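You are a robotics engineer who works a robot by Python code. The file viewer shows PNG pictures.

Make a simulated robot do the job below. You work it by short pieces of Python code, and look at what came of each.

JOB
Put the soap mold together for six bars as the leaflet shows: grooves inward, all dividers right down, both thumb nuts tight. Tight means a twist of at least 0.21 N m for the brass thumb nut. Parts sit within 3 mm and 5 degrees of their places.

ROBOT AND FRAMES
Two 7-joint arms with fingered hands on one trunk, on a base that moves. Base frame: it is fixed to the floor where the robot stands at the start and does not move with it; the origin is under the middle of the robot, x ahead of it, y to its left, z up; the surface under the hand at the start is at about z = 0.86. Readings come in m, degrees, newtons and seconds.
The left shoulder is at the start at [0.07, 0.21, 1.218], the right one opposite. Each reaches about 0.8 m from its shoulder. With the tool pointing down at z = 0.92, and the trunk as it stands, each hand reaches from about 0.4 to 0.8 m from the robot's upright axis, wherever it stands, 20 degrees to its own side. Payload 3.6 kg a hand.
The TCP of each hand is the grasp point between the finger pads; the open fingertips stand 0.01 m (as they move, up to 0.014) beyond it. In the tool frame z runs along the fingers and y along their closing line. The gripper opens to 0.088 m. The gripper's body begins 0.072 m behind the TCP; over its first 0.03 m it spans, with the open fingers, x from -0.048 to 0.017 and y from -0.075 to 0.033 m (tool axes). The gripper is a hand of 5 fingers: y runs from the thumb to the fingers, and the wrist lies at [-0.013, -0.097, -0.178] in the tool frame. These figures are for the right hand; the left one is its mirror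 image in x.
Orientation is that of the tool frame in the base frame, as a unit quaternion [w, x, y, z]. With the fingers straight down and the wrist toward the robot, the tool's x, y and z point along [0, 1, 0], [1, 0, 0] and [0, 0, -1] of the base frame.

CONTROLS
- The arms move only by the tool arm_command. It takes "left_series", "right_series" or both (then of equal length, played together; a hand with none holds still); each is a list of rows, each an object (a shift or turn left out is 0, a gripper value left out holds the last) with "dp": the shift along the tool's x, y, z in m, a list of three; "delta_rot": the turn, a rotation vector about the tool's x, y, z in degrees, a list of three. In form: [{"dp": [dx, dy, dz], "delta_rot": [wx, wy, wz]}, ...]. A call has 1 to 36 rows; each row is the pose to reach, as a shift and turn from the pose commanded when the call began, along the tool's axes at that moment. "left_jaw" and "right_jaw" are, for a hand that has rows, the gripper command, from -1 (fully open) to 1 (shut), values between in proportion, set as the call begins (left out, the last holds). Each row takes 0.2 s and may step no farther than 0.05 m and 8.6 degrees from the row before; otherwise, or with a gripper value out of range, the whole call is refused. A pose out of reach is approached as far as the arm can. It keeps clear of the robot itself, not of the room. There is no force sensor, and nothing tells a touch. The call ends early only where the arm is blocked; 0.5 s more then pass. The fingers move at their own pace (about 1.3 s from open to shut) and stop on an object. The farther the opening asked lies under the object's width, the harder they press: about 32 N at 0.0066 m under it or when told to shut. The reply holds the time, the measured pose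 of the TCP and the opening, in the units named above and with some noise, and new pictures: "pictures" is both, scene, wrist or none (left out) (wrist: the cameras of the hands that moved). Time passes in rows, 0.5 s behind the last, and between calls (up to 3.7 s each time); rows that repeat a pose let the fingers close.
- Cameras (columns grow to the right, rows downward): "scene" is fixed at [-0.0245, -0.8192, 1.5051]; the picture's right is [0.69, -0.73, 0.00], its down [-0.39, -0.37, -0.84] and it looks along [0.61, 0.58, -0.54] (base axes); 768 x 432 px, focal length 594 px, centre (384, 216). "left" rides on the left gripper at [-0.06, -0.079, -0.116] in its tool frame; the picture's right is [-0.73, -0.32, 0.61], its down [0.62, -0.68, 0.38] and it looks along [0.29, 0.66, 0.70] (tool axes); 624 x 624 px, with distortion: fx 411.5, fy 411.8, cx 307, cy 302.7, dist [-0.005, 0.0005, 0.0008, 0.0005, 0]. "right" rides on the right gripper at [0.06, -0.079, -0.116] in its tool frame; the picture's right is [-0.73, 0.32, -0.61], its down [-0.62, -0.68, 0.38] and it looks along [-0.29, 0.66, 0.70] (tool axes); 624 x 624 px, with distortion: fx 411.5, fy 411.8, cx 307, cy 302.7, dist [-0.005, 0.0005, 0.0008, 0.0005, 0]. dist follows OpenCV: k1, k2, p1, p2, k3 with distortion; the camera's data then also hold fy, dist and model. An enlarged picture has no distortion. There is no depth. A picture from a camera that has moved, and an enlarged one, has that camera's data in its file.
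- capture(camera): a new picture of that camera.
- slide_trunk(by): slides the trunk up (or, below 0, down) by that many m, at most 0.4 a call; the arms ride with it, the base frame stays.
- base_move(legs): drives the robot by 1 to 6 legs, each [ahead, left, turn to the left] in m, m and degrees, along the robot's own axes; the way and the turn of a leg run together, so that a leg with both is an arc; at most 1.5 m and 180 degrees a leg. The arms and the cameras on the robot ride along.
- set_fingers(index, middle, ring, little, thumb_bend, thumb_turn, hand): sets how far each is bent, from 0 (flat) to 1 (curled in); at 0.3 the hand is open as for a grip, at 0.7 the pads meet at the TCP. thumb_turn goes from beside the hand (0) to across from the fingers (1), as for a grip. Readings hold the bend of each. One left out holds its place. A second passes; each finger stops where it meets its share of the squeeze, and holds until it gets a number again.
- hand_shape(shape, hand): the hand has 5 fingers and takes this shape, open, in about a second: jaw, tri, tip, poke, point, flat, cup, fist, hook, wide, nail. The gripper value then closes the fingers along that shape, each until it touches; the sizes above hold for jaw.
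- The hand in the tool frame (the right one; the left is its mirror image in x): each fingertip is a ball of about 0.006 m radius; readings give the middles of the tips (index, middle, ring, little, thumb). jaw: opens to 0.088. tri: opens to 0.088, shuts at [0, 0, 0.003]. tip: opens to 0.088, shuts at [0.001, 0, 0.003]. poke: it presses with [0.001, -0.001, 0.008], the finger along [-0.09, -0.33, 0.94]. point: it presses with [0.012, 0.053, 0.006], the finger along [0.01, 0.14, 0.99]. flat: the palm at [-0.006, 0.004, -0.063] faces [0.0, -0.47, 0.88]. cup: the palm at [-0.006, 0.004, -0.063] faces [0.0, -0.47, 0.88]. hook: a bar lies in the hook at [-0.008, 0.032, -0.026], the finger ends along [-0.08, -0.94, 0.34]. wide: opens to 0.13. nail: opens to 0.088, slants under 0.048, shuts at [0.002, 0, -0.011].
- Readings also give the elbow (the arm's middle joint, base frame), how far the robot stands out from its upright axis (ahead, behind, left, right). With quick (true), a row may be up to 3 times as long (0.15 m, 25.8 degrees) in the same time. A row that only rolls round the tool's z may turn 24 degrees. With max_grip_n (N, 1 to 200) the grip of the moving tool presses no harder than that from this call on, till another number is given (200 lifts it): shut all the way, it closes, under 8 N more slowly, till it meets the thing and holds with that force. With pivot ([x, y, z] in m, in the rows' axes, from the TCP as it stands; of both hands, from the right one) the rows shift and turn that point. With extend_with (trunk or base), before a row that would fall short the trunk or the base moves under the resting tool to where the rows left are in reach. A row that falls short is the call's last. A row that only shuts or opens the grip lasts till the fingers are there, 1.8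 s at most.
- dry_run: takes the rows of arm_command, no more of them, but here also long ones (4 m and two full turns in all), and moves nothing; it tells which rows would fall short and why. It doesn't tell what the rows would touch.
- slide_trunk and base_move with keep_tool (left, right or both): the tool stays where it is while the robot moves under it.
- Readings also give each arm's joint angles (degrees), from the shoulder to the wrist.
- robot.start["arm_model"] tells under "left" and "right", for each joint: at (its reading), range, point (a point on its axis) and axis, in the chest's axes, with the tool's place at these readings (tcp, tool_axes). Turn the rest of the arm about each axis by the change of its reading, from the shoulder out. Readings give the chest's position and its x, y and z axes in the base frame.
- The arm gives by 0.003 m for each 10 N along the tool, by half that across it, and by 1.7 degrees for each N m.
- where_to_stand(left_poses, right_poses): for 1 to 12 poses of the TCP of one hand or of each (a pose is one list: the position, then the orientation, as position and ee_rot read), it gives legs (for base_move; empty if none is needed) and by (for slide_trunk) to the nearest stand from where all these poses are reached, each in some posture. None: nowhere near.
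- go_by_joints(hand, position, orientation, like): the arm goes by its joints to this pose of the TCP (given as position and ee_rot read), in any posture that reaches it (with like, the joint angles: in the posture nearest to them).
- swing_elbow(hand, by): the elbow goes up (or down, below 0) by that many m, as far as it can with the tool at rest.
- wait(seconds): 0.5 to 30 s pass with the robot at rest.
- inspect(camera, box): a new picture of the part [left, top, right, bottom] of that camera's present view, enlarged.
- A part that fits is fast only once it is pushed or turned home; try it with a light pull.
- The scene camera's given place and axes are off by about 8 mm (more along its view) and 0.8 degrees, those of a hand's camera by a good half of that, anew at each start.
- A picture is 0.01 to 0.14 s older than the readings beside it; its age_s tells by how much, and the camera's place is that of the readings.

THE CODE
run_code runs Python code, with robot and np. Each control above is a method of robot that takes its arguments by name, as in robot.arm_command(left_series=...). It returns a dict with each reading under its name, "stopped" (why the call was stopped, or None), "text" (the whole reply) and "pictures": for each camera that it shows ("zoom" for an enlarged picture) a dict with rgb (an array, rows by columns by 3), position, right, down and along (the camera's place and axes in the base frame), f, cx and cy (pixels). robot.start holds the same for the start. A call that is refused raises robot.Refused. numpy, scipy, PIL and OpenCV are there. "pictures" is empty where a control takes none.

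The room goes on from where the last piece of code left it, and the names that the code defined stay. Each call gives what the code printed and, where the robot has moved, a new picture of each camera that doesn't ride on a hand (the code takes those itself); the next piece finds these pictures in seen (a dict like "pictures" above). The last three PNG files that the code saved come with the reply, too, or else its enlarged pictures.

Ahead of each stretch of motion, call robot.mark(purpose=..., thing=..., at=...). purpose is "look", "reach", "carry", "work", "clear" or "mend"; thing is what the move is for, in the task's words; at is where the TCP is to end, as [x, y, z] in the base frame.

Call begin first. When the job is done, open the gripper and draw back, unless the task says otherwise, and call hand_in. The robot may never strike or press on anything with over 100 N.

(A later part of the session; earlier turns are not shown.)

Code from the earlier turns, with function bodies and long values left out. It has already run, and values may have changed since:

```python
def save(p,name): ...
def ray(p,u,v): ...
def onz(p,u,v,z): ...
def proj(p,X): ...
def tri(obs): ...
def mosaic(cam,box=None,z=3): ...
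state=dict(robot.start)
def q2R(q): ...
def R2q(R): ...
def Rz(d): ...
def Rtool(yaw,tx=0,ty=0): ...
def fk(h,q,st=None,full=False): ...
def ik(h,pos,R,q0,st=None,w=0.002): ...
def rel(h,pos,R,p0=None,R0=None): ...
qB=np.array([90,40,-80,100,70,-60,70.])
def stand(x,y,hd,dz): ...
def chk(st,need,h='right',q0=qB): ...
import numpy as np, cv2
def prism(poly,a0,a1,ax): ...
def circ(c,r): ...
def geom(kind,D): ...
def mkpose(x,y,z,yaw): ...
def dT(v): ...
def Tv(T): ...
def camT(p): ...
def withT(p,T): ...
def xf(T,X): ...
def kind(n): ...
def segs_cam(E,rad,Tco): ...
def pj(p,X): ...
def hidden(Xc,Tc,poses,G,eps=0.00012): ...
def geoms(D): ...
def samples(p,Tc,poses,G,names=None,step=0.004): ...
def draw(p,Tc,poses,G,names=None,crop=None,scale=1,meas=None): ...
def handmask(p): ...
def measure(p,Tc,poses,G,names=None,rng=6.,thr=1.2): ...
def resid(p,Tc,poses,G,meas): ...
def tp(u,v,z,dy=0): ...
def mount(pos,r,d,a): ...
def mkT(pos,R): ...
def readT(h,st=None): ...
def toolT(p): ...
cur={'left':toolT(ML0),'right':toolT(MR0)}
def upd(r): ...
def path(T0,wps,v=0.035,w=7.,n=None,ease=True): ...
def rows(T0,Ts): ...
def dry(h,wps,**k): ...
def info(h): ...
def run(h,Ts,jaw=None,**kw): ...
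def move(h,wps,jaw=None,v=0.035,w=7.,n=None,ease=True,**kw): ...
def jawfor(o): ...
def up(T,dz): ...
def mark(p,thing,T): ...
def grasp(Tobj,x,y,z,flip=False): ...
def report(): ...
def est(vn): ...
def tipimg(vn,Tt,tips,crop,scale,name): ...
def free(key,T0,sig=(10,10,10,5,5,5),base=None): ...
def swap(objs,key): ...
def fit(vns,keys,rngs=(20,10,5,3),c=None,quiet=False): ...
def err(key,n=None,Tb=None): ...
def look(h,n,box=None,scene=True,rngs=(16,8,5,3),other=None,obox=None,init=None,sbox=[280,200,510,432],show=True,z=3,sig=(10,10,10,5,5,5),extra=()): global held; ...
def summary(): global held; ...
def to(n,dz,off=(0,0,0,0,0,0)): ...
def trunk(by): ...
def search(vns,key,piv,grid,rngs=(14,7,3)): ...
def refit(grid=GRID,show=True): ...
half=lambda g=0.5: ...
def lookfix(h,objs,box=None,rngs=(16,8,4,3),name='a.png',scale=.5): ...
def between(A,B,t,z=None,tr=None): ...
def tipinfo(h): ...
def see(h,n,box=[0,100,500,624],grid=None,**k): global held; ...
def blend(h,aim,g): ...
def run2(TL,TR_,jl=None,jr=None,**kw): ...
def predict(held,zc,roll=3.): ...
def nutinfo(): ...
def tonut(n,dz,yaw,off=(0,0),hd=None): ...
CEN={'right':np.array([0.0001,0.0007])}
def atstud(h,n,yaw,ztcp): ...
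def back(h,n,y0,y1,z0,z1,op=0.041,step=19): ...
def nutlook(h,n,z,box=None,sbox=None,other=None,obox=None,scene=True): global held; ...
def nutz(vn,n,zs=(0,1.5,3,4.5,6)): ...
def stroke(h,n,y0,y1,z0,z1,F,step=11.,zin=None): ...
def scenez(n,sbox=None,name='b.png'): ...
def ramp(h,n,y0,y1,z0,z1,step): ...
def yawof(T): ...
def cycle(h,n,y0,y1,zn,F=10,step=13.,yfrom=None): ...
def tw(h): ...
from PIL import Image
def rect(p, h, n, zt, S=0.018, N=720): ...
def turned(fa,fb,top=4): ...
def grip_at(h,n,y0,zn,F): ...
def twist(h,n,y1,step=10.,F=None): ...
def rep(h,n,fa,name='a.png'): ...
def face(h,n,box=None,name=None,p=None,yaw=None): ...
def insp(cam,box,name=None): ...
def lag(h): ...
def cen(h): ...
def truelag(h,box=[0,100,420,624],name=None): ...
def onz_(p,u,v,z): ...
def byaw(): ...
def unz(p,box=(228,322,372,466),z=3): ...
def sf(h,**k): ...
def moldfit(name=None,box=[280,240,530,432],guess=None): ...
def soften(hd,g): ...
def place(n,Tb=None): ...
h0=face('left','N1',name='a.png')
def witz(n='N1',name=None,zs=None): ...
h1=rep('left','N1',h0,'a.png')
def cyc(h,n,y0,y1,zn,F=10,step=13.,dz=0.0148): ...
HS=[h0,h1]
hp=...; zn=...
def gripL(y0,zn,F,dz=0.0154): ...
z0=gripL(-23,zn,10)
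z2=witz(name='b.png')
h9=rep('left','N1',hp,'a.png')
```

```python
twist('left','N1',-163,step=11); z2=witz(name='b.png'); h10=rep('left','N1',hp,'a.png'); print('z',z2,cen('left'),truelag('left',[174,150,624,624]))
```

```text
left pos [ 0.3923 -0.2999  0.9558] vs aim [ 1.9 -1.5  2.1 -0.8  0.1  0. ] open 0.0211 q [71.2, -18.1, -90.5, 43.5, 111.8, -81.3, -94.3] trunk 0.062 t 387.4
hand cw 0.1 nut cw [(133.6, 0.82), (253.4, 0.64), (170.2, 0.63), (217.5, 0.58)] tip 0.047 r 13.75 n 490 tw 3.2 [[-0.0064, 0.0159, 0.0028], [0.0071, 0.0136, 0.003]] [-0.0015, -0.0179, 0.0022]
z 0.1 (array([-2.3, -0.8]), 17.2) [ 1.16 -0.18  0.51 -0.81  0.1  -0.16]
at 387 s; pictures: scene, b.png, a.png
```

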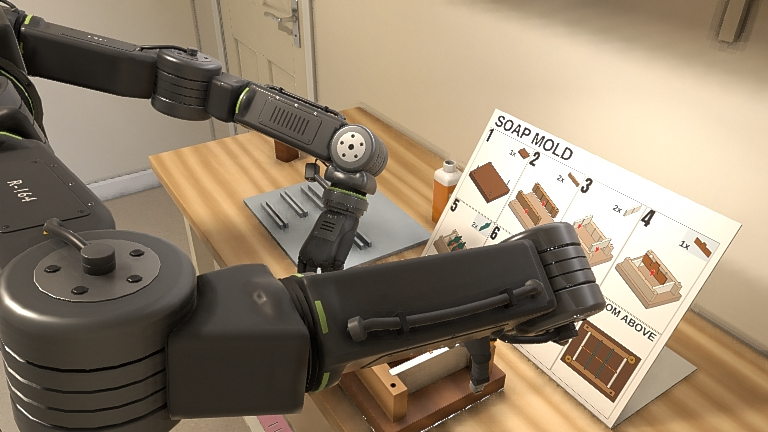

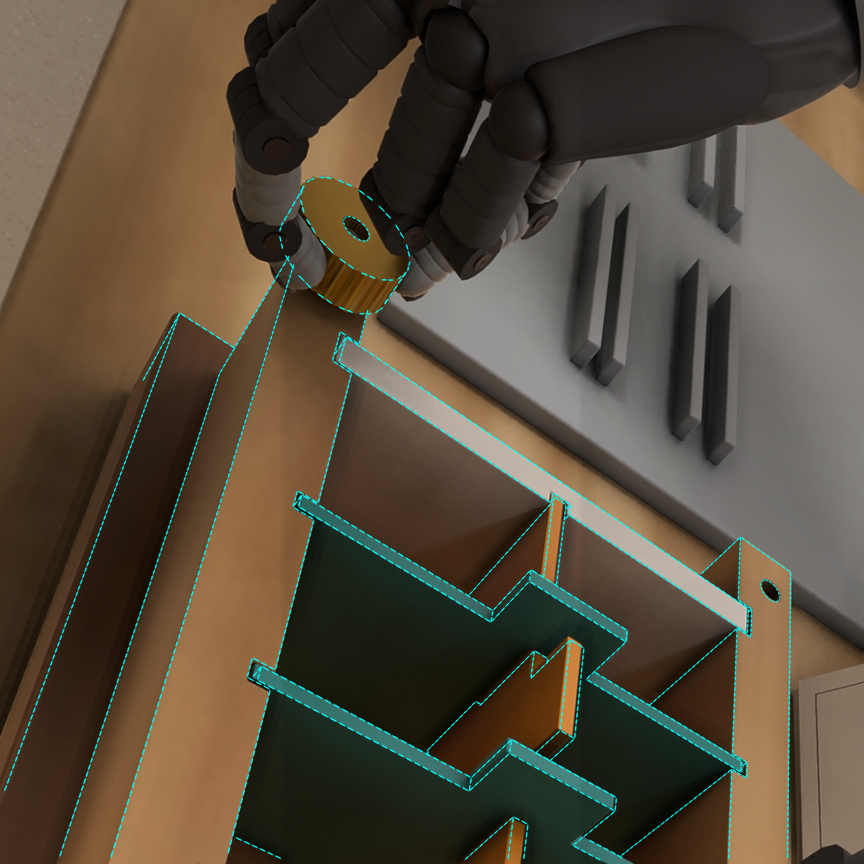

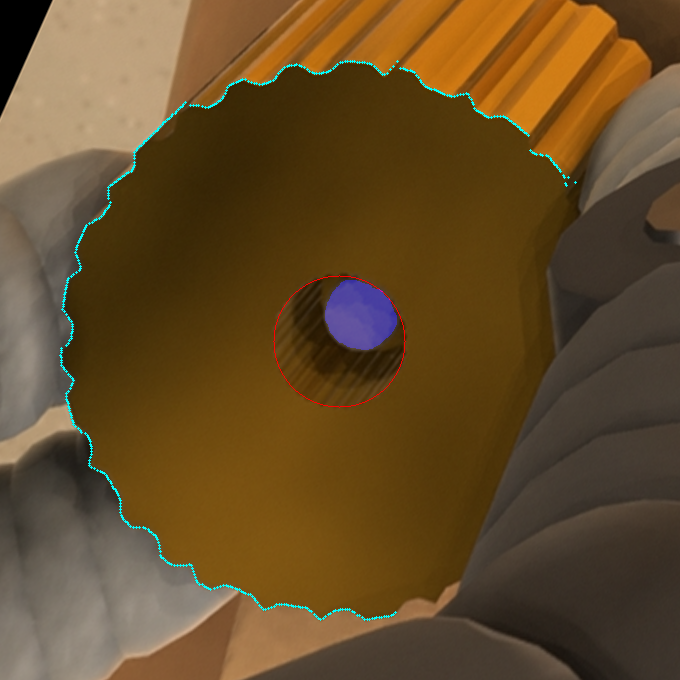

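```python
zn=0.1; CEN['left']=[-0.0010,-0.0003]
mark('work','near-left thumb nut',atstud('left','N1',-130,0.0155))
z0=gripL(-25,zn,17)
LT=[174,150,624,624]
run('left',[cur['left']]*3+ramp('left','N1',-25,-70,z0,z0-0.0001,9),jaw=1,max_grip_n=17)
k1=rep('left','N1',h10,'a.png'); print(cen('left'),truelag('left',LT))
```

```text
left pos [ 0.3936 -0.2965  0.9555] vs aim [ 1.9  1.7  2.4  0.6 -0.6  0.1] open 0.041 q [76.5, -10.5, -105.2, 91.0, 38.9, -80.9, 99.1] trunk 0.063 t 391.0
left pos [ 0.3934 -0.2985  0.9549] vs aim [ 1.6  0.9  2.9  0.1 -0.5  0.1] open 0.0195 q [71.2, 1.1, -97.8, 93.6, 44.7, -55.0, 46.6] trunk 0.062 t 394.0
hand cw -93.0 nut cw [(45.8, 0.88), (298.0, 0.64), (226.4, 0.58), (-14.5, 0.57)] tip -0.129 r 13.78 n 485 tw 0.4 [[-0.0067, 0.0154, 0.0029], [0.0075, 0.0142, 0.0034]] [0.0002, -0.0172, 0.0015]
(array([-0.9, -0.4]), 16.8) [ 0.63  0.1   1.67 -0.35 -0.49  0.12]
at 394 s; pictures: scene, a.png
```

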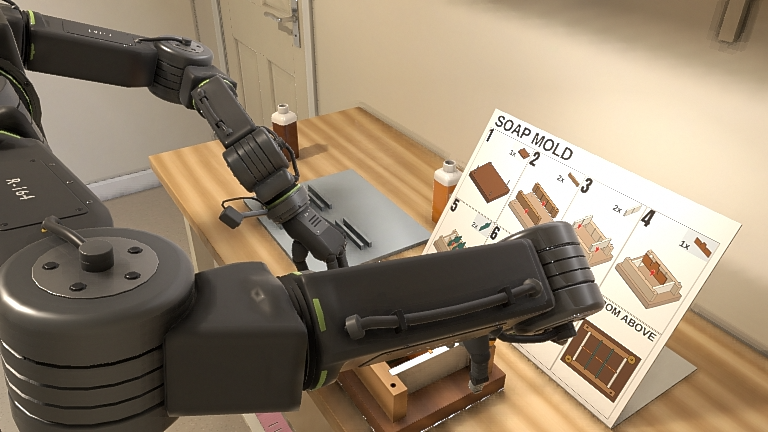

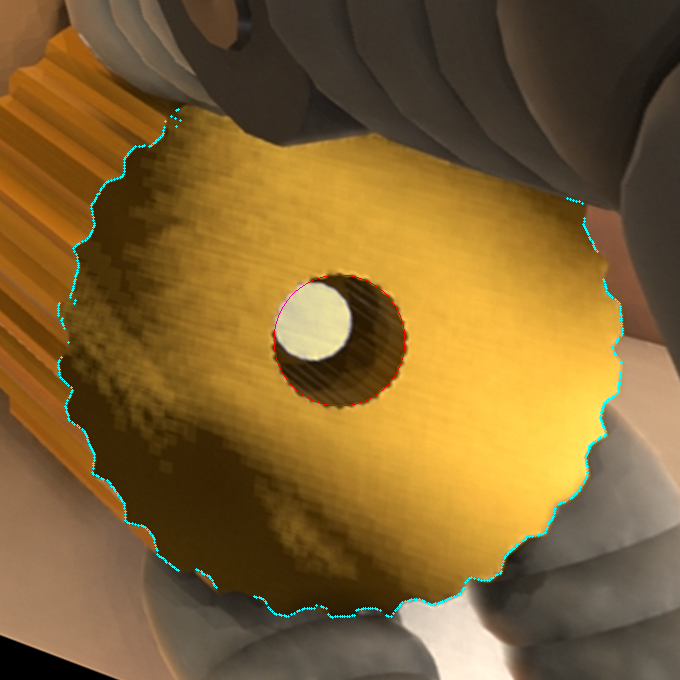

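```python
seq=HS+[h10,k1]; inc=[136.4,139.4,134.4,138.0,133.6,143.6,130.5,140.9,133.6,45.8]
ang=np.r_[0,np.cumsum(inc)]; ang-=ang[-2]
import warnings; warnings.simplefilter('ignore')
for it in range(3):
    REF=dict(prof=np.nanmedian([np.roll(f['prof'],int(round(a*2))) for f,a in zip(seq,ang)],0))
    for i,f in enumerate(seq):
        c=[(abs((t[0]-ang[i]+180)%360-180),t) for t in turned(REF,f,30)]; b=min(c)[1]; ang[i]+=(b[0]-ang[i]+180)%360-180
print(ang.round(1),turned(REF,h9),turned(REF,k1))
def stepL(y,name='a.png',**k):
    twist('left','N1',y,step=7,**k); return stat(name)
def stat(name='a.png'):
    f=face('left','N1',name=name); t=np.round(np.array(state['left_fingertips'])[[0,1,4]]*1e3,1).tolist()
    print('yaw',round(f['yaw'],1),'nut',turned(REF,f,2),'tip',f['tip'] and round(f['tip'],2),'tips',t,cen('left'),'lag',truelag('left',LT)); return f
k2=stepL(-98)
```

```text
[-1229.  -1093.   -953.9  -819.5  -681.8  -548.4  -405.2  -275.1  -134.3    -0.7    45.1] [(302.5, 0.67), (62.8, 0.61), (-21.0, 0.59), (122.2, 0.52)] [(45.1, 0.93), (225.4, 0.68), (297.4, 0.59), (-14.8, 0.58)]
left pos [ 0.3934 -0.2984  0.9548] vs aim [ 1.9 -0.6  2.9 -0.  -0.3  0.3] open 0.0185 q [75.3, 1.5, -99.9, 85.9, 75.4, -41.7, 1.3] trunk 0.062 t 395.9
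yaw -98.3 nut [(73.7, 0.89), (325.9, 0.62)] tip -0.2 tips [[-6.7, 15.4, 2.9], [8.4, 14.6, 3.3], [0.8, -16.8, 1.4]] (array([ 0.1, -0. ]), 16.8) lag [ 0.49  0.28  1.88 -0.31 -0.27  0.04]
at 396 s; pictures: scene, a.png
```

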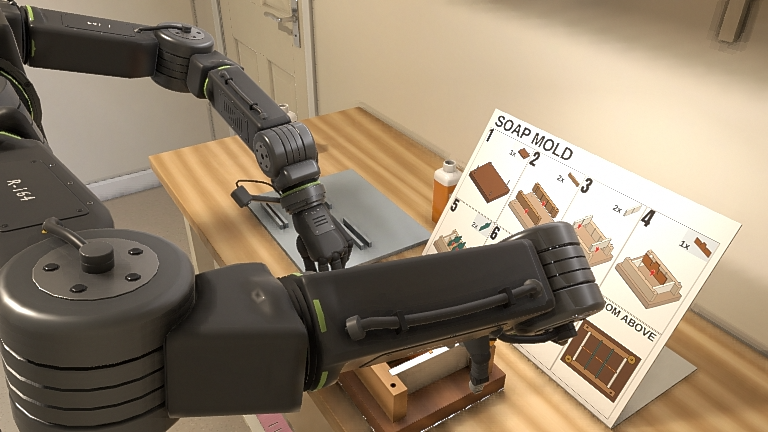

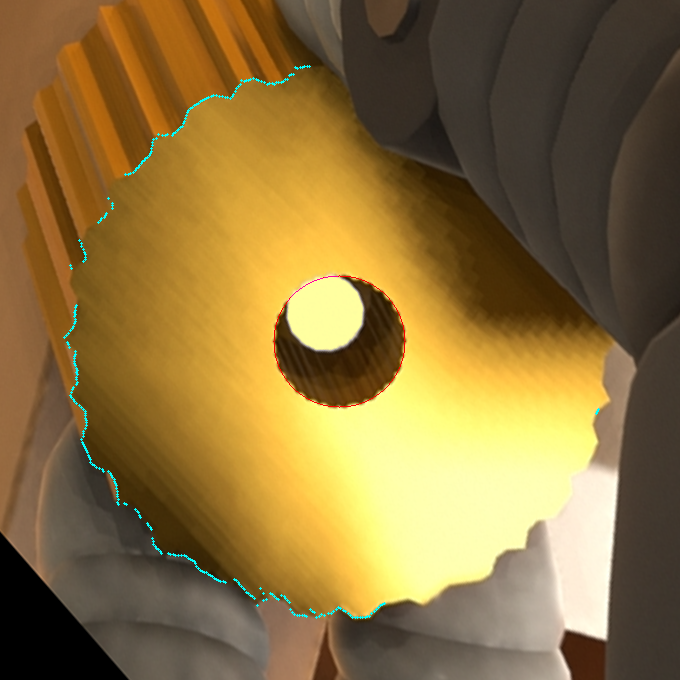

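```python
k3=stepL(-124)
```

```text
left pos [ 0.3918 -0.2982  0.9556] vs aim [ 0.  -1.1  2.  -0.5 -0.3  0.1] open 0.0192 q [70.1, -2.4, -91.7, 72.8, 96.9, -54.4, -45.0] trunk 0.062 t 397.3
yaw -124.1 nut [(102.8, 0.9), (42.9, 0.65)] tip -0.08 tips [[-8.4, 15.7, 2.9], [8.4, 14.6, 3.3], [2.0, -17.2, 1.6]] (array([-1. , -0.1]), 17.4) lag [ 1.12  1.27  4.43 -0.34  0.03 -0.31]
at 397 s; pictures: scene, a.png
```

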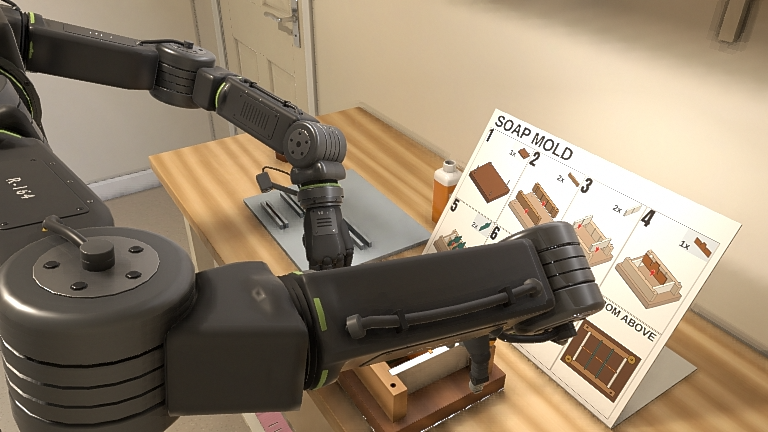

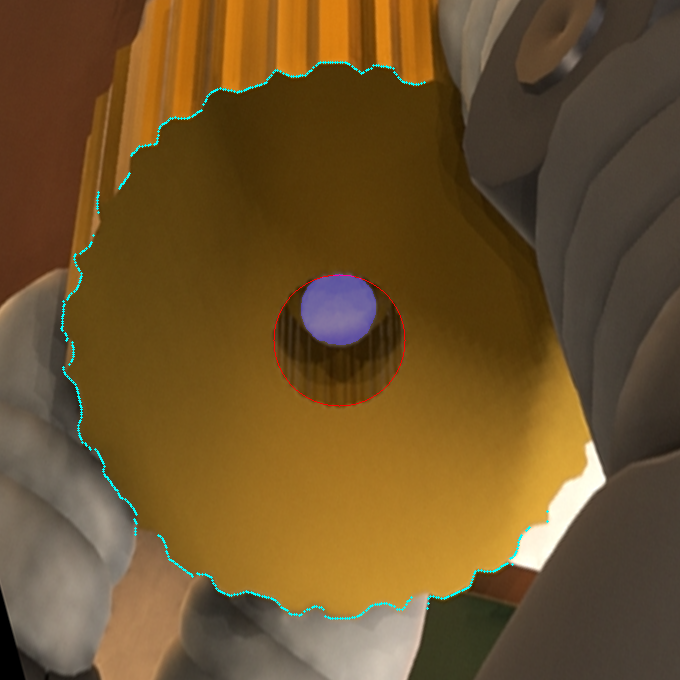

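```python
k4=stepL(-148); print(witz(name='b.png'))
```

```text
left pos [ 0.3922 -0.2992  0.9557] vs aim [ 0.7 -1.2  1.8 -0.4 -0.  -0.1] open 0.02 q [70.0, -10.8, -89.3, 56.1, 107.7, -70.9, -76.5] trunk 0.062 t 398.8
yaw -147.9 nut [(122.8, 0.86), (303.1, 0.64)] tip -0.21 tips [[-8.4, 15.7, 2.9], [8.4, 14.6, 3.3], [1.1, -16.7, 1.7]] (array([-1. ,  0.3]), 17.1) lag [ 0.56 -0.9   1.49 -0.84  0.33 -0.56]
-0.26
at 399 s; pictures: scene, a.png, b.png
```

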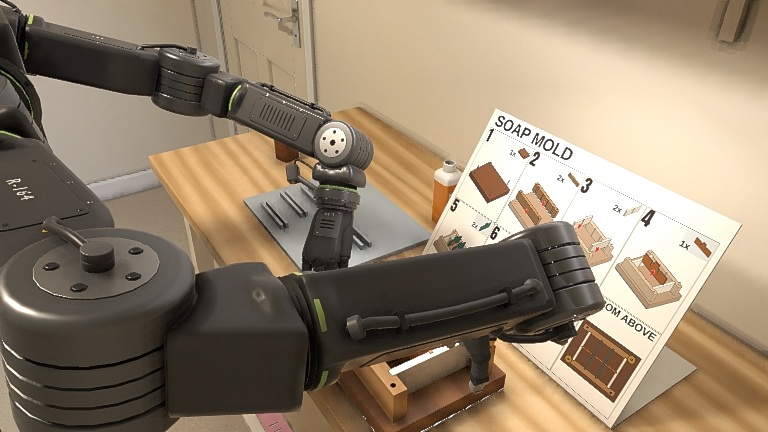

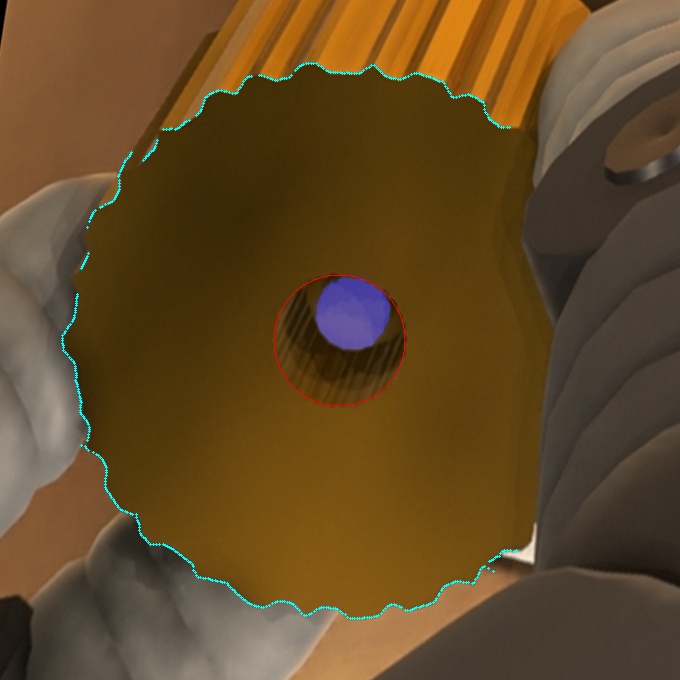

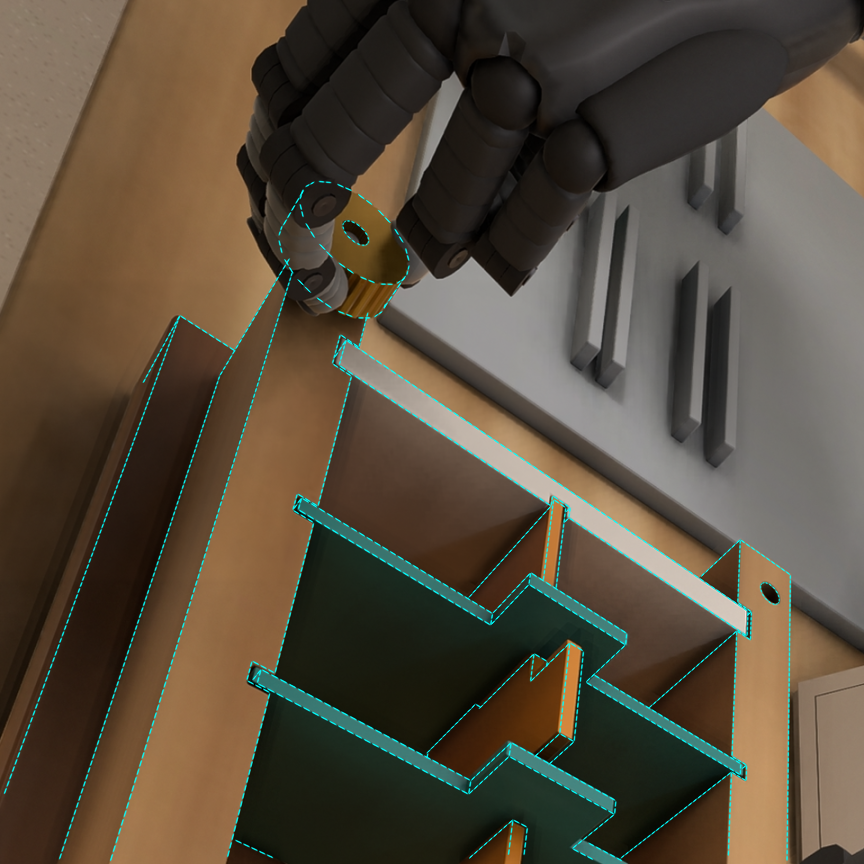

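```python
k5=stepL(-164); print(witz(name='b.png'))
```

```text
left pos [ 0.3915 -0.3     0.9549] vs aim [ 0.9 -0.8  2.6 -0.3 -0.2  0.1] open 0.0199 q [73.2, -19.4, -95.3, 41.2, 117.0, -80.5, -96.6] trunk 0.063 t 400.1
yaw -163.9 nut [(135.2, 0.79), (315.7, 0.62)] tip -0.31 tips [[-7.1, 16.4, 3.2], [7.7, 13.6, 2.8], [-0.2, -17.3, 1.7]] (array([-2.6, -0.2]), 17.2) lag [ 0.18 -1.06  0.51 -0.5  -0.14 -0.26]
-0.31
at 400 s; pictures: scene, a.png, b.png
```

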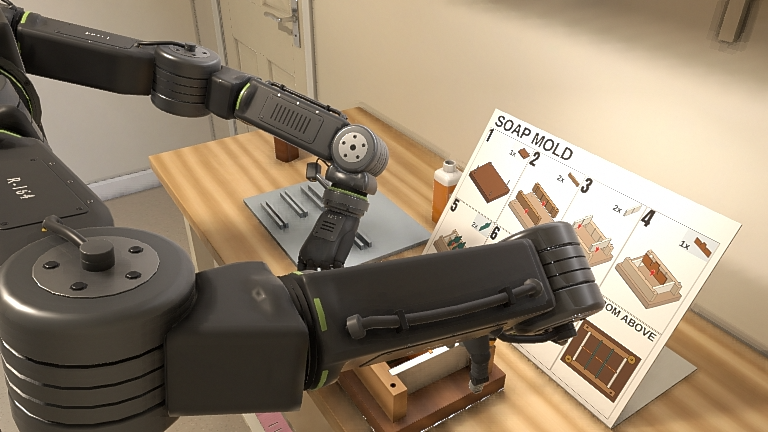

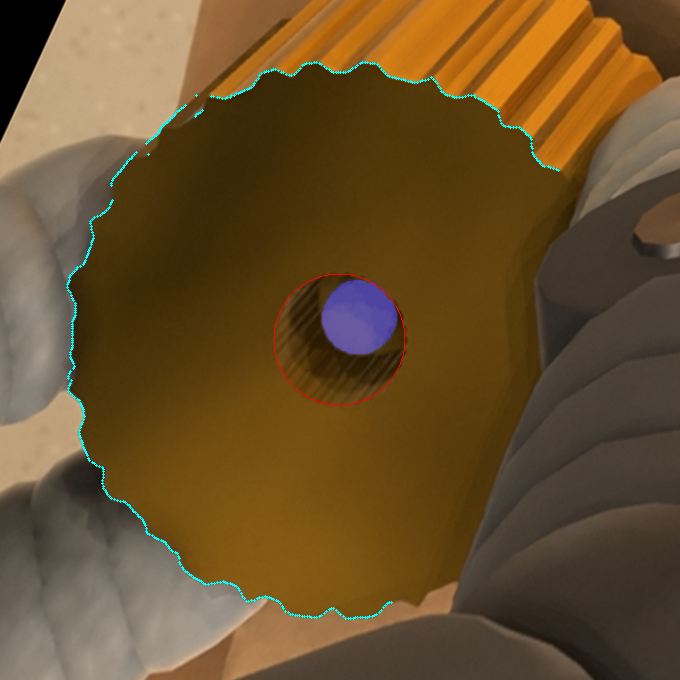

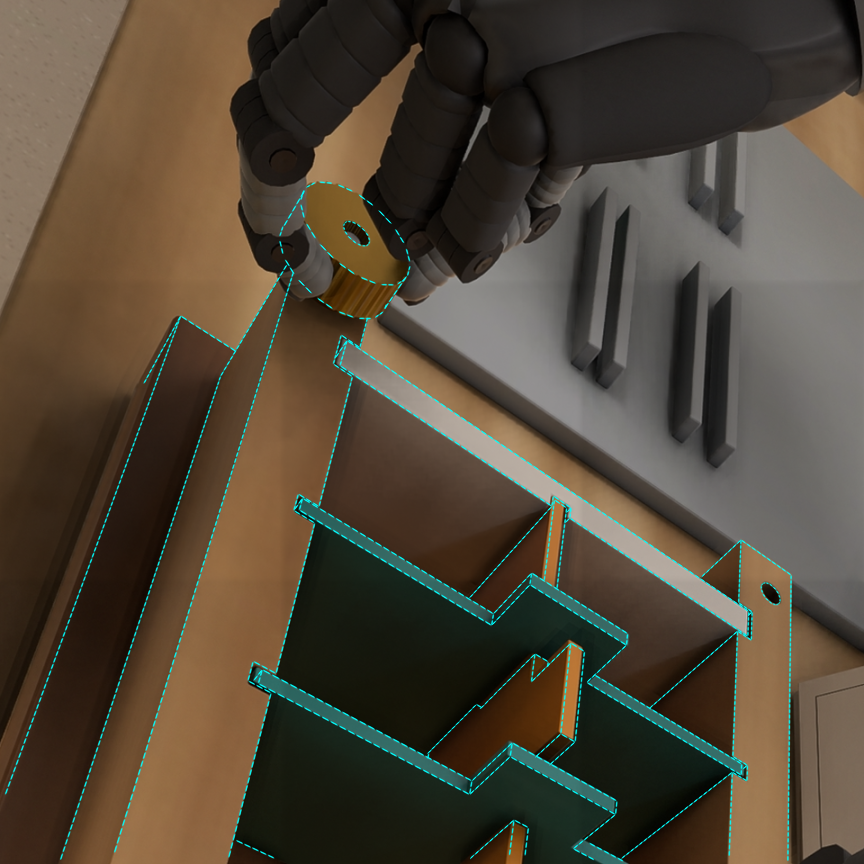

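```python
zn=-0.3; CEN['left']=[-0.0012,-0.0003]
mark('work','near-left thumb nut',atstud('left','N1',-110,0.0155))
z0=gripL(-40,zn,21,dz=0.0162); print('free',truelag('left',LT))
run('left',[cur['left']]*3+ramp('left','N1',-40,-62,z0,z0,6),jaw=jawfor(0.012),max_grip_n=21)
k6=stat()
```

```text
left pos [ 0.3947 -0.297   0.9561] vs aim [ 2.5  2.1  2.2  0.3 -0.4  0.1] open 0.0412 q [66.0, -4.1, -94.9, 94.1, 30.4, -77.8, 75.9] trunk 0.061 t 403.6
free [ 2.41  0.22  1.    0.13 -0.21 -0.1 ]
left pos [ 0.3953 -0.2969  0.9558] vs aim [ 3.7  0.7  2.5  0.3 -0.4 -0.4] open 0.015 q [69.2, 0.3, -96.2, 94.5, 39.2, -61.7, 55.3] trunk 0.061 t 406.2
yaw -61.7 nut [(143.5, 0.8), (323.7, 0.61)] tip -0.51 tips [[-8.1, 15.7, 4.0], [7.6, 12.0, 3.5], [-1.7, -17.2, 2.7]] (array([-3.6, -0.5]), 16.8) lag [ 4.43  0.59  1.79 -0.09 -0.45 -0.56]
at 406 s; pictures: scene, a.png
```

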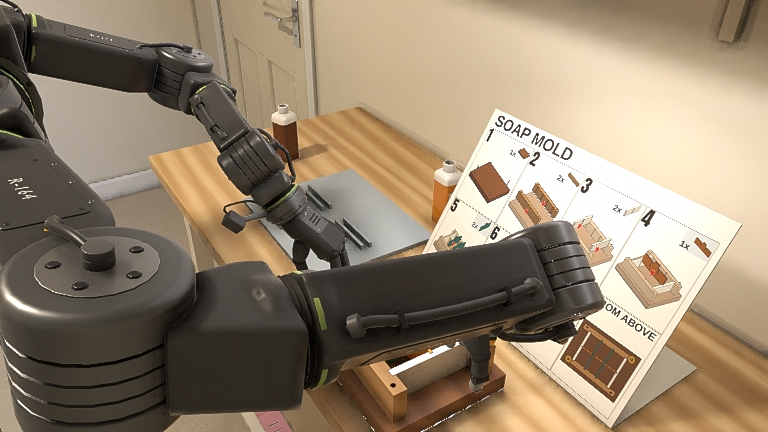

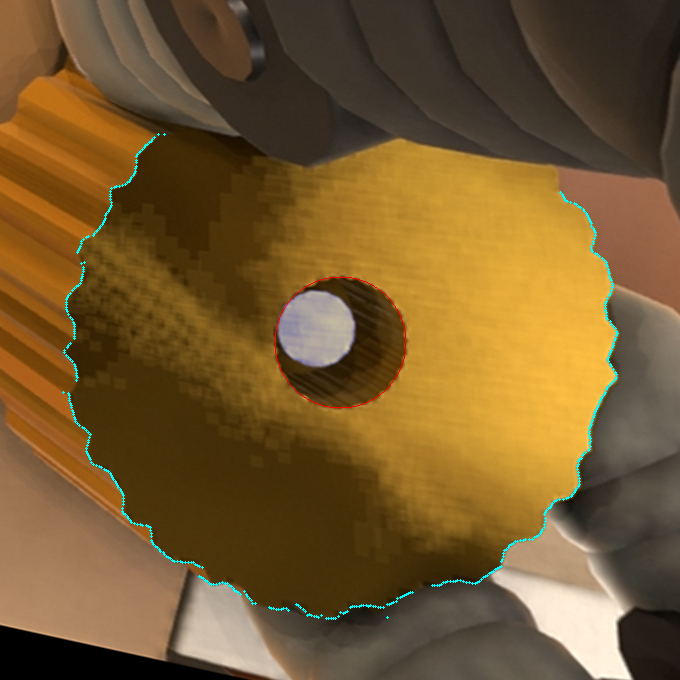

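```python
run('left',[cur['left']]*1+ramp('left','N1',-62,-74,z0,z0,4),jaw=jawfor(0.0085),max_grip_n=28)
k7=stat(); insp('left',[224,260,444,480],'b.png');
```

```text
left pos [ 0.399  -0.2964  0.956 ] vs aim [ 7.5  0.2  2.3 -0.3 -0.2 -0.6] open 0.0145 q [71.0, 2.0, -97.0, 93.1, 46.7, -53.3, 41.0] trunk 0.061 t 407.6
yaw -73.6 nut [(155.1, 0.84), (-24.6, 0.65)] tip -0.5 tips [[-4.0, 14.9, 3.7], [4.9, 12.0, 2.5], [-0.4, -15.9, 2.2]] (array([-4.2, -0.7]), 15.6) lag [ 6.75  1.55  2.44 -0.6  -0.1  -0.54]
at 408 s; pictures: scene, a.png, b.png
```

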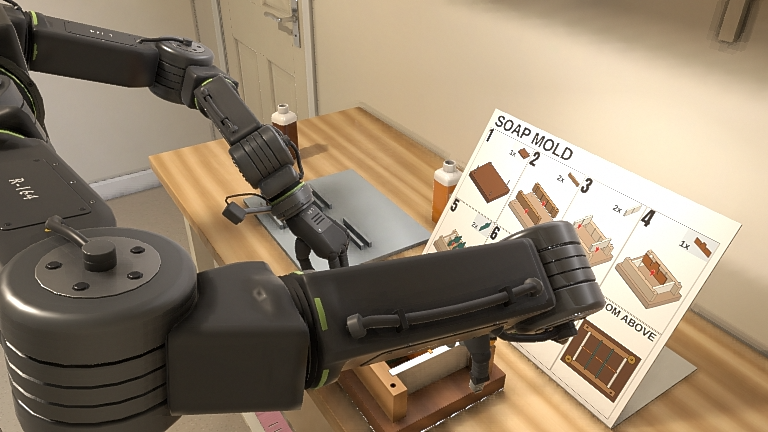

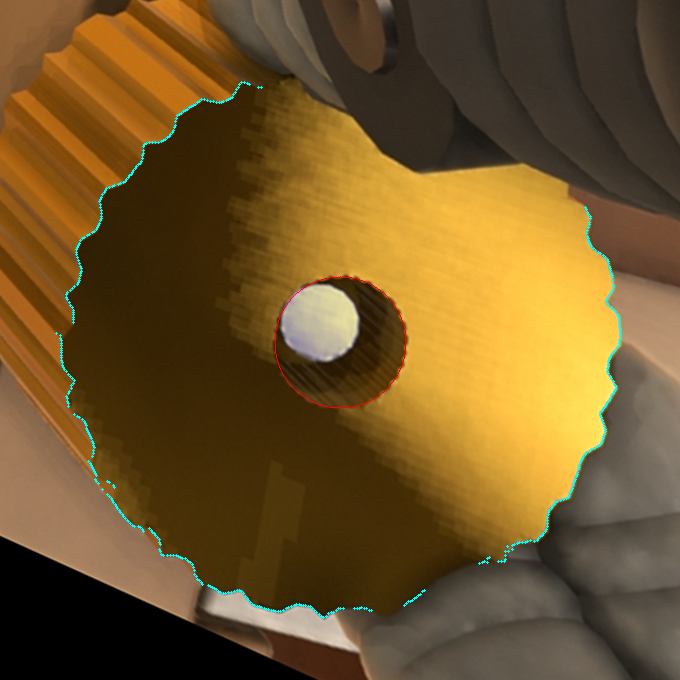

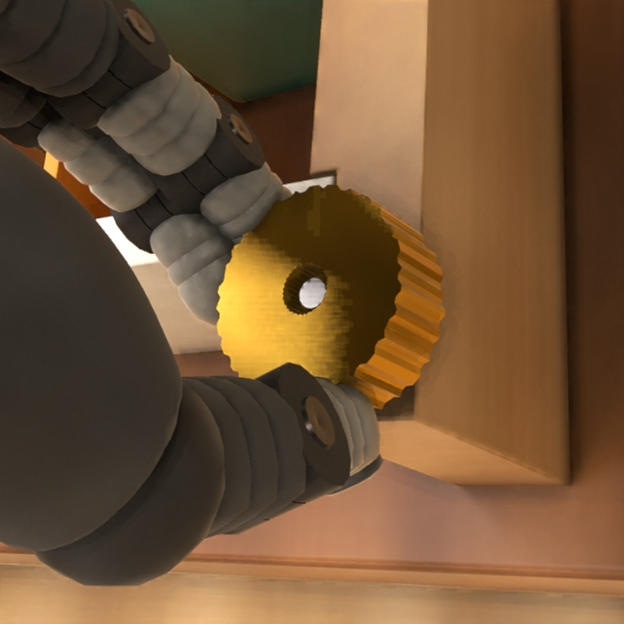

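```python
mark('work','near-left thumb nut',atstud('left','N1',-150,0.0160))
run('left',[cur['left']]*2,jaw=jawfor(0.040)); k8=stat()
CEN['left']=[0.0008,-0.0003]; z0=0.0163
run('left',[atstud('left','N1',-78,z0)]+ramp('left','N1',-78,-118,z0,z0,14)); k9=stat('b.png')
```

```text
left pos [ 0.394  -0.2979  0.9557] vs aim [ 2.3  0.3  2.6 -0.2 -0.5 -0.1] open 0.0406 q [70.9, 1.9, -97.0, 93.1, 47.3, -52.9, 40.6] trunk 0.062 t 409.2
yaw -73.9 nut [(154.4, 0.93), (-25.6, 0.65)] tip -0.32 tips [[-6.8, 26.3, 2.1], [7.0, 26.2, 3.3], [0.0, -27.1, 2.3]] (array([-0.1,  0. ]), 27.1) lag [ 2.45  0.12  2.18 -0.46 -0.44 -0.08]
left pos [ 0.3906 -0.2976  0.9563] vs aim [ 0.6 -0.9  2.4 -0.5 -0.5  0.1] open 0.0408 q [72.6, -0.9, -95.3, 76.6, 95.4, -48.9, -35.6] trunk 0.063 t 410.6
yaw -117.9 nut [(154.6, 0.91), (190.7, 0.6)] tip -0.05 tips [[-6.8, 26.3, 2.1], [7.0, 26.2, 3.3], [-0.1, -26.7, 3.0]] (array([-0.1,  0.2]), 26.9) lag [ 1.77  1.08  3.35 -0.72 -0.4  -0.43]
at 411 s; pictures: scene, a.png, b.png
```

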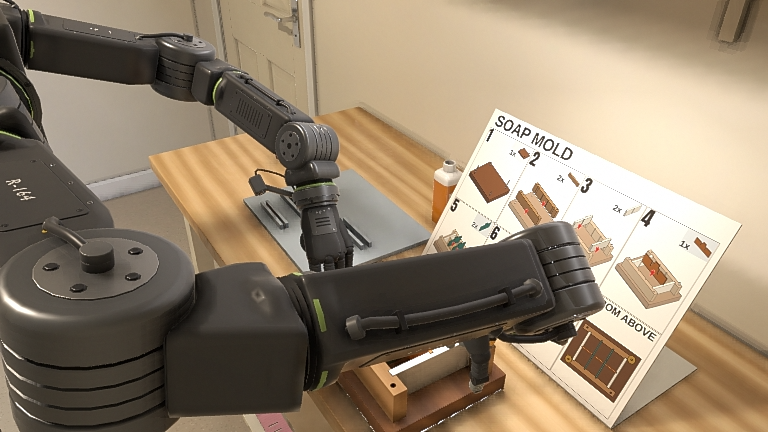

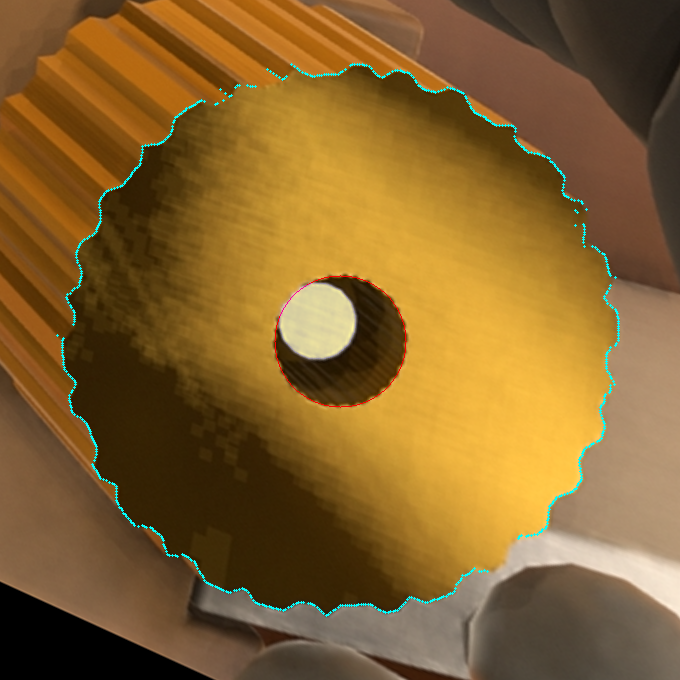

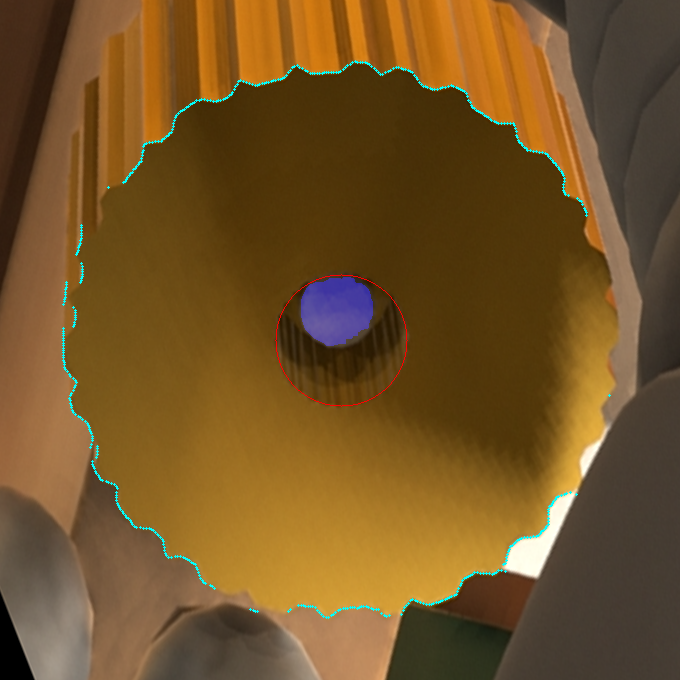

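```python
run('left',[cur['left']]*4+ramp('left','N1',-118,-136,z0,z0,5),jaw=jawfor(0.009),max_grip_n=32)
k10=stat(); insp('left',[224,260,444,480],'b.png');
```

```text
left pos [ 0.3908 -0.2979  0.9545] vs aim [ 0.7 -0.8  4.2 -0.7 -0.5 -0.2] open 0.0156 q [70.1, -5.9, -90.7, 65.5, 104.1, -61.8, -61.1] trunk 0.063 t 413.4
yaw -135.7 nut [(149.1, 0.8), (185.5, 0.71)] tip -0.25 tips [[-8.5, 12.7, 3.6], [5.1, 15.0, 2.7], [-5.3, -15.8, 2.3]] (array([ 0.8, -0.7]), 16.3) lag [ 0.73  1.    4.04 -0.39 -0.3  -0.4 ]
at 413 s; pictures: scene, a.png, b.png
```

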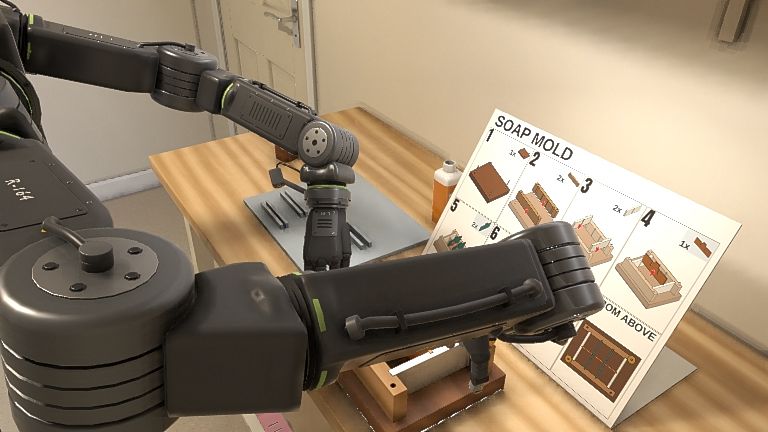

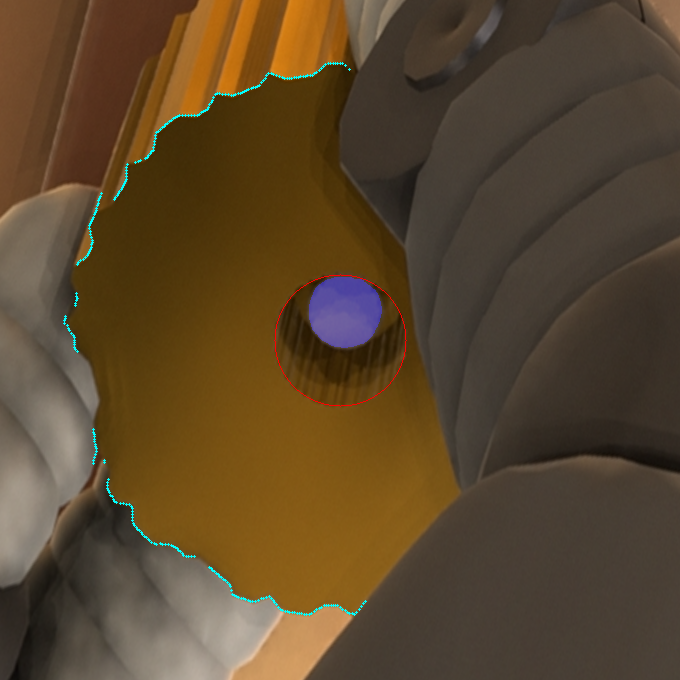

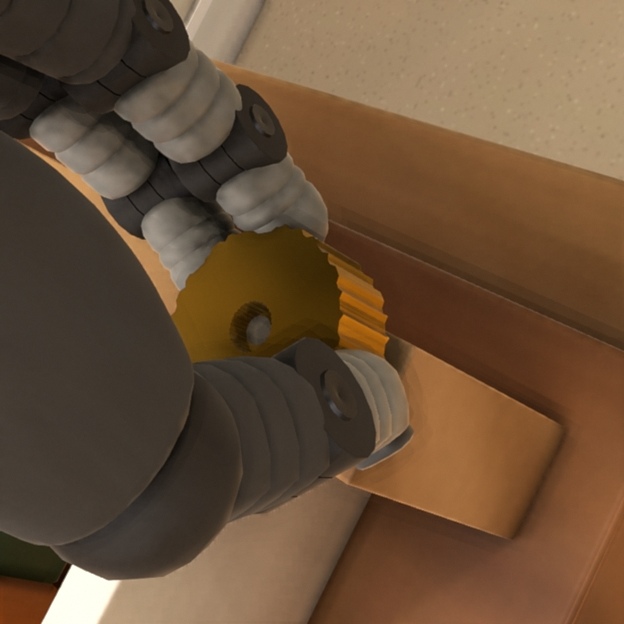

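```python
print(turned(REF,k10,12)); print(turned(k9,k10,8)); print(turned(k8,k10,8))
import matplotlib; matplotlib.use('Agg')
```

```text
[(149.1, 0.8), (185.5, 0.71), (221.7, 0.6), (89.4, 0.54), (329.8, 0.53), (245.2, 0.53), (306.1, 0.51), (65.6, 0.5), (318.2, 0.49), (17.3, 0.48), (113.1, 0.47), (269.5, 0.46)]
[(-5.6, 0.75), (30.6, 0.69), (175.5, 0.57), (66.8, 0.55), (222.6, 0.55), (139.1, 0.54), (90.5, 0.53), (163.2, 0.52)]
[(-5.3, 0.74), (30.7, 0.71), (67.2, 0.57), (175.5, 0.5), (102.9, 0.49), (90.5, 0.49), (151.4, 0.48), (318.5, 0.47)]
Traceback (most recent call last):
  File "code170", line 3, in <module>
    import matplotlib; matplotlib.use('Agg')
    ^^^^^^^^^^^^^^^^^
ModuleNotFoundError: No module named 'matplotlib'
at 413 s; pictures: none, as the robot has not moved
```

```python
def plotc(f,angs,name):
    W=1400; H=130*len(angs); I=np.full((H,W,3),255,np.uint8); idx=np.where(~np.isnan(f['prof']))[0]; i0,i1=idx.min(),idx.max()
    for j,a in enumerate(angs):
        r=np.roll(REF['prof'],-int(round(a*2)))
        for pr,col in ((r,(0,0,255)),(f['prof'],(255,0,0))):
            pts=[(int((i-i0)/(i1-i0)*(W-1)),int(130*j+65-pr[i]*110)) for i in range(i0,i1+1) if not np.isnan(pr[i])]
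            for p_,q_ in zip(pts,pts[1:]):
                if q_[0]-p_[0]<15: cv2.line(I,p_,q_,col,1)
        cv2.putText(I,str(a),(5,130*j+20),0,0.7,(0,0,0),2)
    Image.fromarray(I).save(name)
plotc(k10,[149.1,155,161.2,173.2,185.5],'a.png'); print(witz(name='b.png'))
```

```text
-0.32
at 413 s; pictures: a.png, b.png
```

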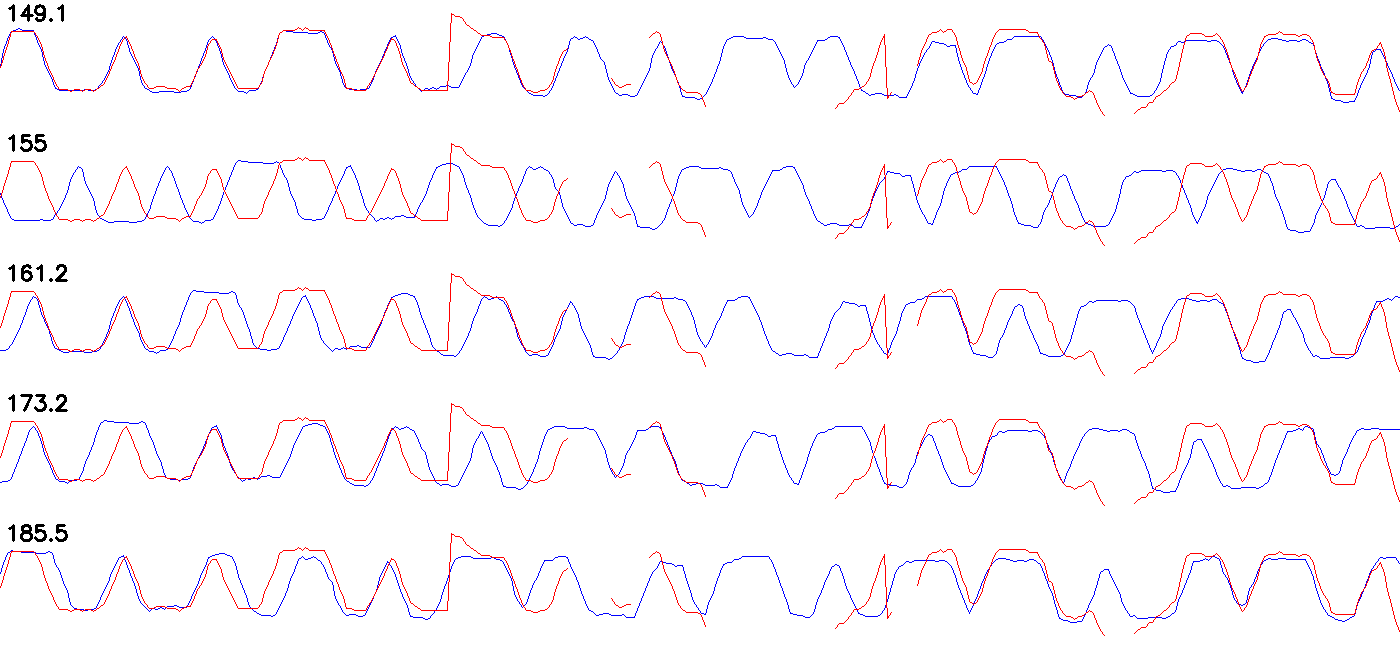

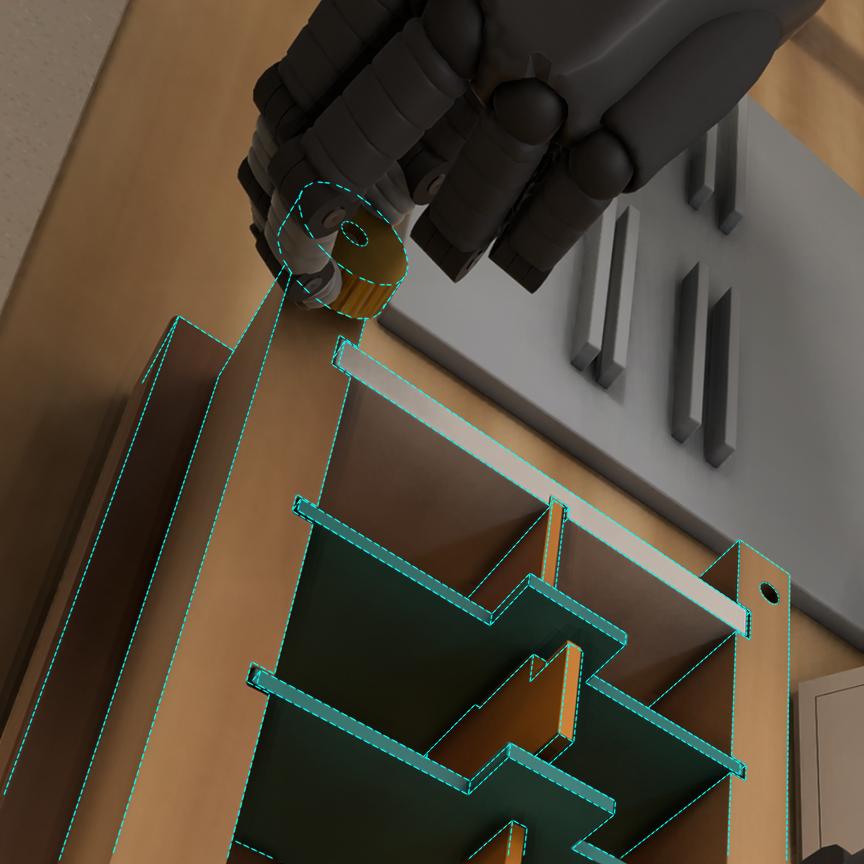

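```python
pS=place('N1')[:3,3]; qR=np.array(state['right_joint angles'])
print(chk(state,[('s%d'%y,pS+[0,0,.015],y,0,0) for y in range(120,-91,-15)],'right',qR))
print(chk(state,[('s%d'%y,pS+[0,0,.015],y,0,0) for y in range(120,-91,-15)],'right',qB))
CEN['right']=[0.0,0.0015]
for y in (100,85,70,50,30):
    Tt=atstud('right','N1',y,0.04); Tg=atstud('right','N1',y,0.015)
    Ts=path(cur['right'],[between(cur['right'],Tt,0.8,z=1.03),Tt,Tg],0.045,8,None,False)+ramp('right','N1',y,y-60,0.015,0.015,8)
    print(y,len(Ts),robot.dry_run(right_series=rows(cur['right'],Ts))['text'].split('\n')[0][:260])
```

```text
s120:12/j6 s105:17/j6 s90:23/j6 s75:29/j6 s60:25/j4 s45:19/j4 s30:15/j4 s15:11/j4 s0:8/j4 s-15:7/j6 s-30:X9 s-45:X6 s-60:X10 s-75:X17 s-90:X27
s120:12/j6 s105:17/j6 s90:23/j6 s75:29/j6 s60:25/j4 s45:19/j4 s30:15/j4 s15:11/j4 s0:8/j4 s-15:7/j6 s-30:0/j6 s-45:1/j6 s-60:0/j3 s-75:0/j3 s-90:X2
100 16 every row is in reach
85 16 every row is in reach
70 16 every row is in reach
50 16 every row is in reach
30 16 every row is in reach
at 413 s; pictures: scene
```

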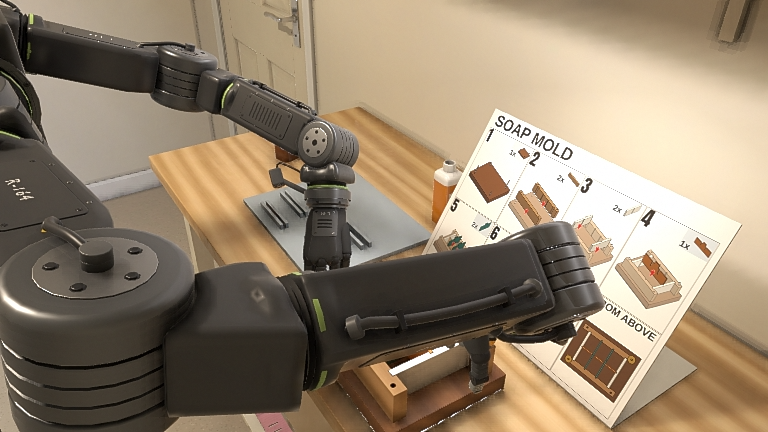

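```python
PL=mkT([0.49,0.02,1.09],Rtool(-105))
L1=up(cur['left'],0.04)
TL=path(cur['left'],[L1,between(L1,PL,0.45,z=1.06),PL],v=0.04,w=7)
HR=atstud('right','N1',68,0.036)
TRr=[cur['right']]*4+path(cur['right'],[between(cur['right'],HR,0.6,z=1.045),between(cur['right'],HR,0.95,z=1.005),HR],v=0.035,w=7)
n=max(len(TL),len(TRr)); print(len(TL),len(TRr),[round(float(np.linalg.norm(TL[min(i,len(TL)-1)][:3,3]-TRr[min(i,len(TRr)-1)][:3,3])),2) for i in range(n)])
run2(TL,TRr,dry=True)
mark('clear','near-left thumb nut',PL)
run('left',[cur['left']]*2,jaw=jawfor(0.046)); k11=stat()
```

```text
12 15 [0.3, 0.3, 0.31, 0.34, 0.37, 0.39, 0.4, 0.4, 0.41, 0.4, 0.4, 0.39, 0.37, 0.36, 0.35]
15 every row is in reach
left pos [ 0.3909 -0.298   0.9559] vs aim [ 0.9 -0.8  2.8 -0.4 -0.4 -0.2] open 0.0461 q [70.2, -5.9, -90.6, 65.6, 104.0, -61.9, -61.1] trunk 0.063 t 415.1
yaw -135.8 nut [(147.9, 0.92), (111.9, 0.62)] tip -0.09 tips [[-7.4, 29.4, 2.8], [7.3, 29.4, 2.5], [0.4, -29.8, 2.2]] (array([-0.1,  0.3]), 30.1) lag [ 1.91  0.9   5.22 -0.51 -0.49  0.23]
at 415 s; pictures: scene, a.png
```

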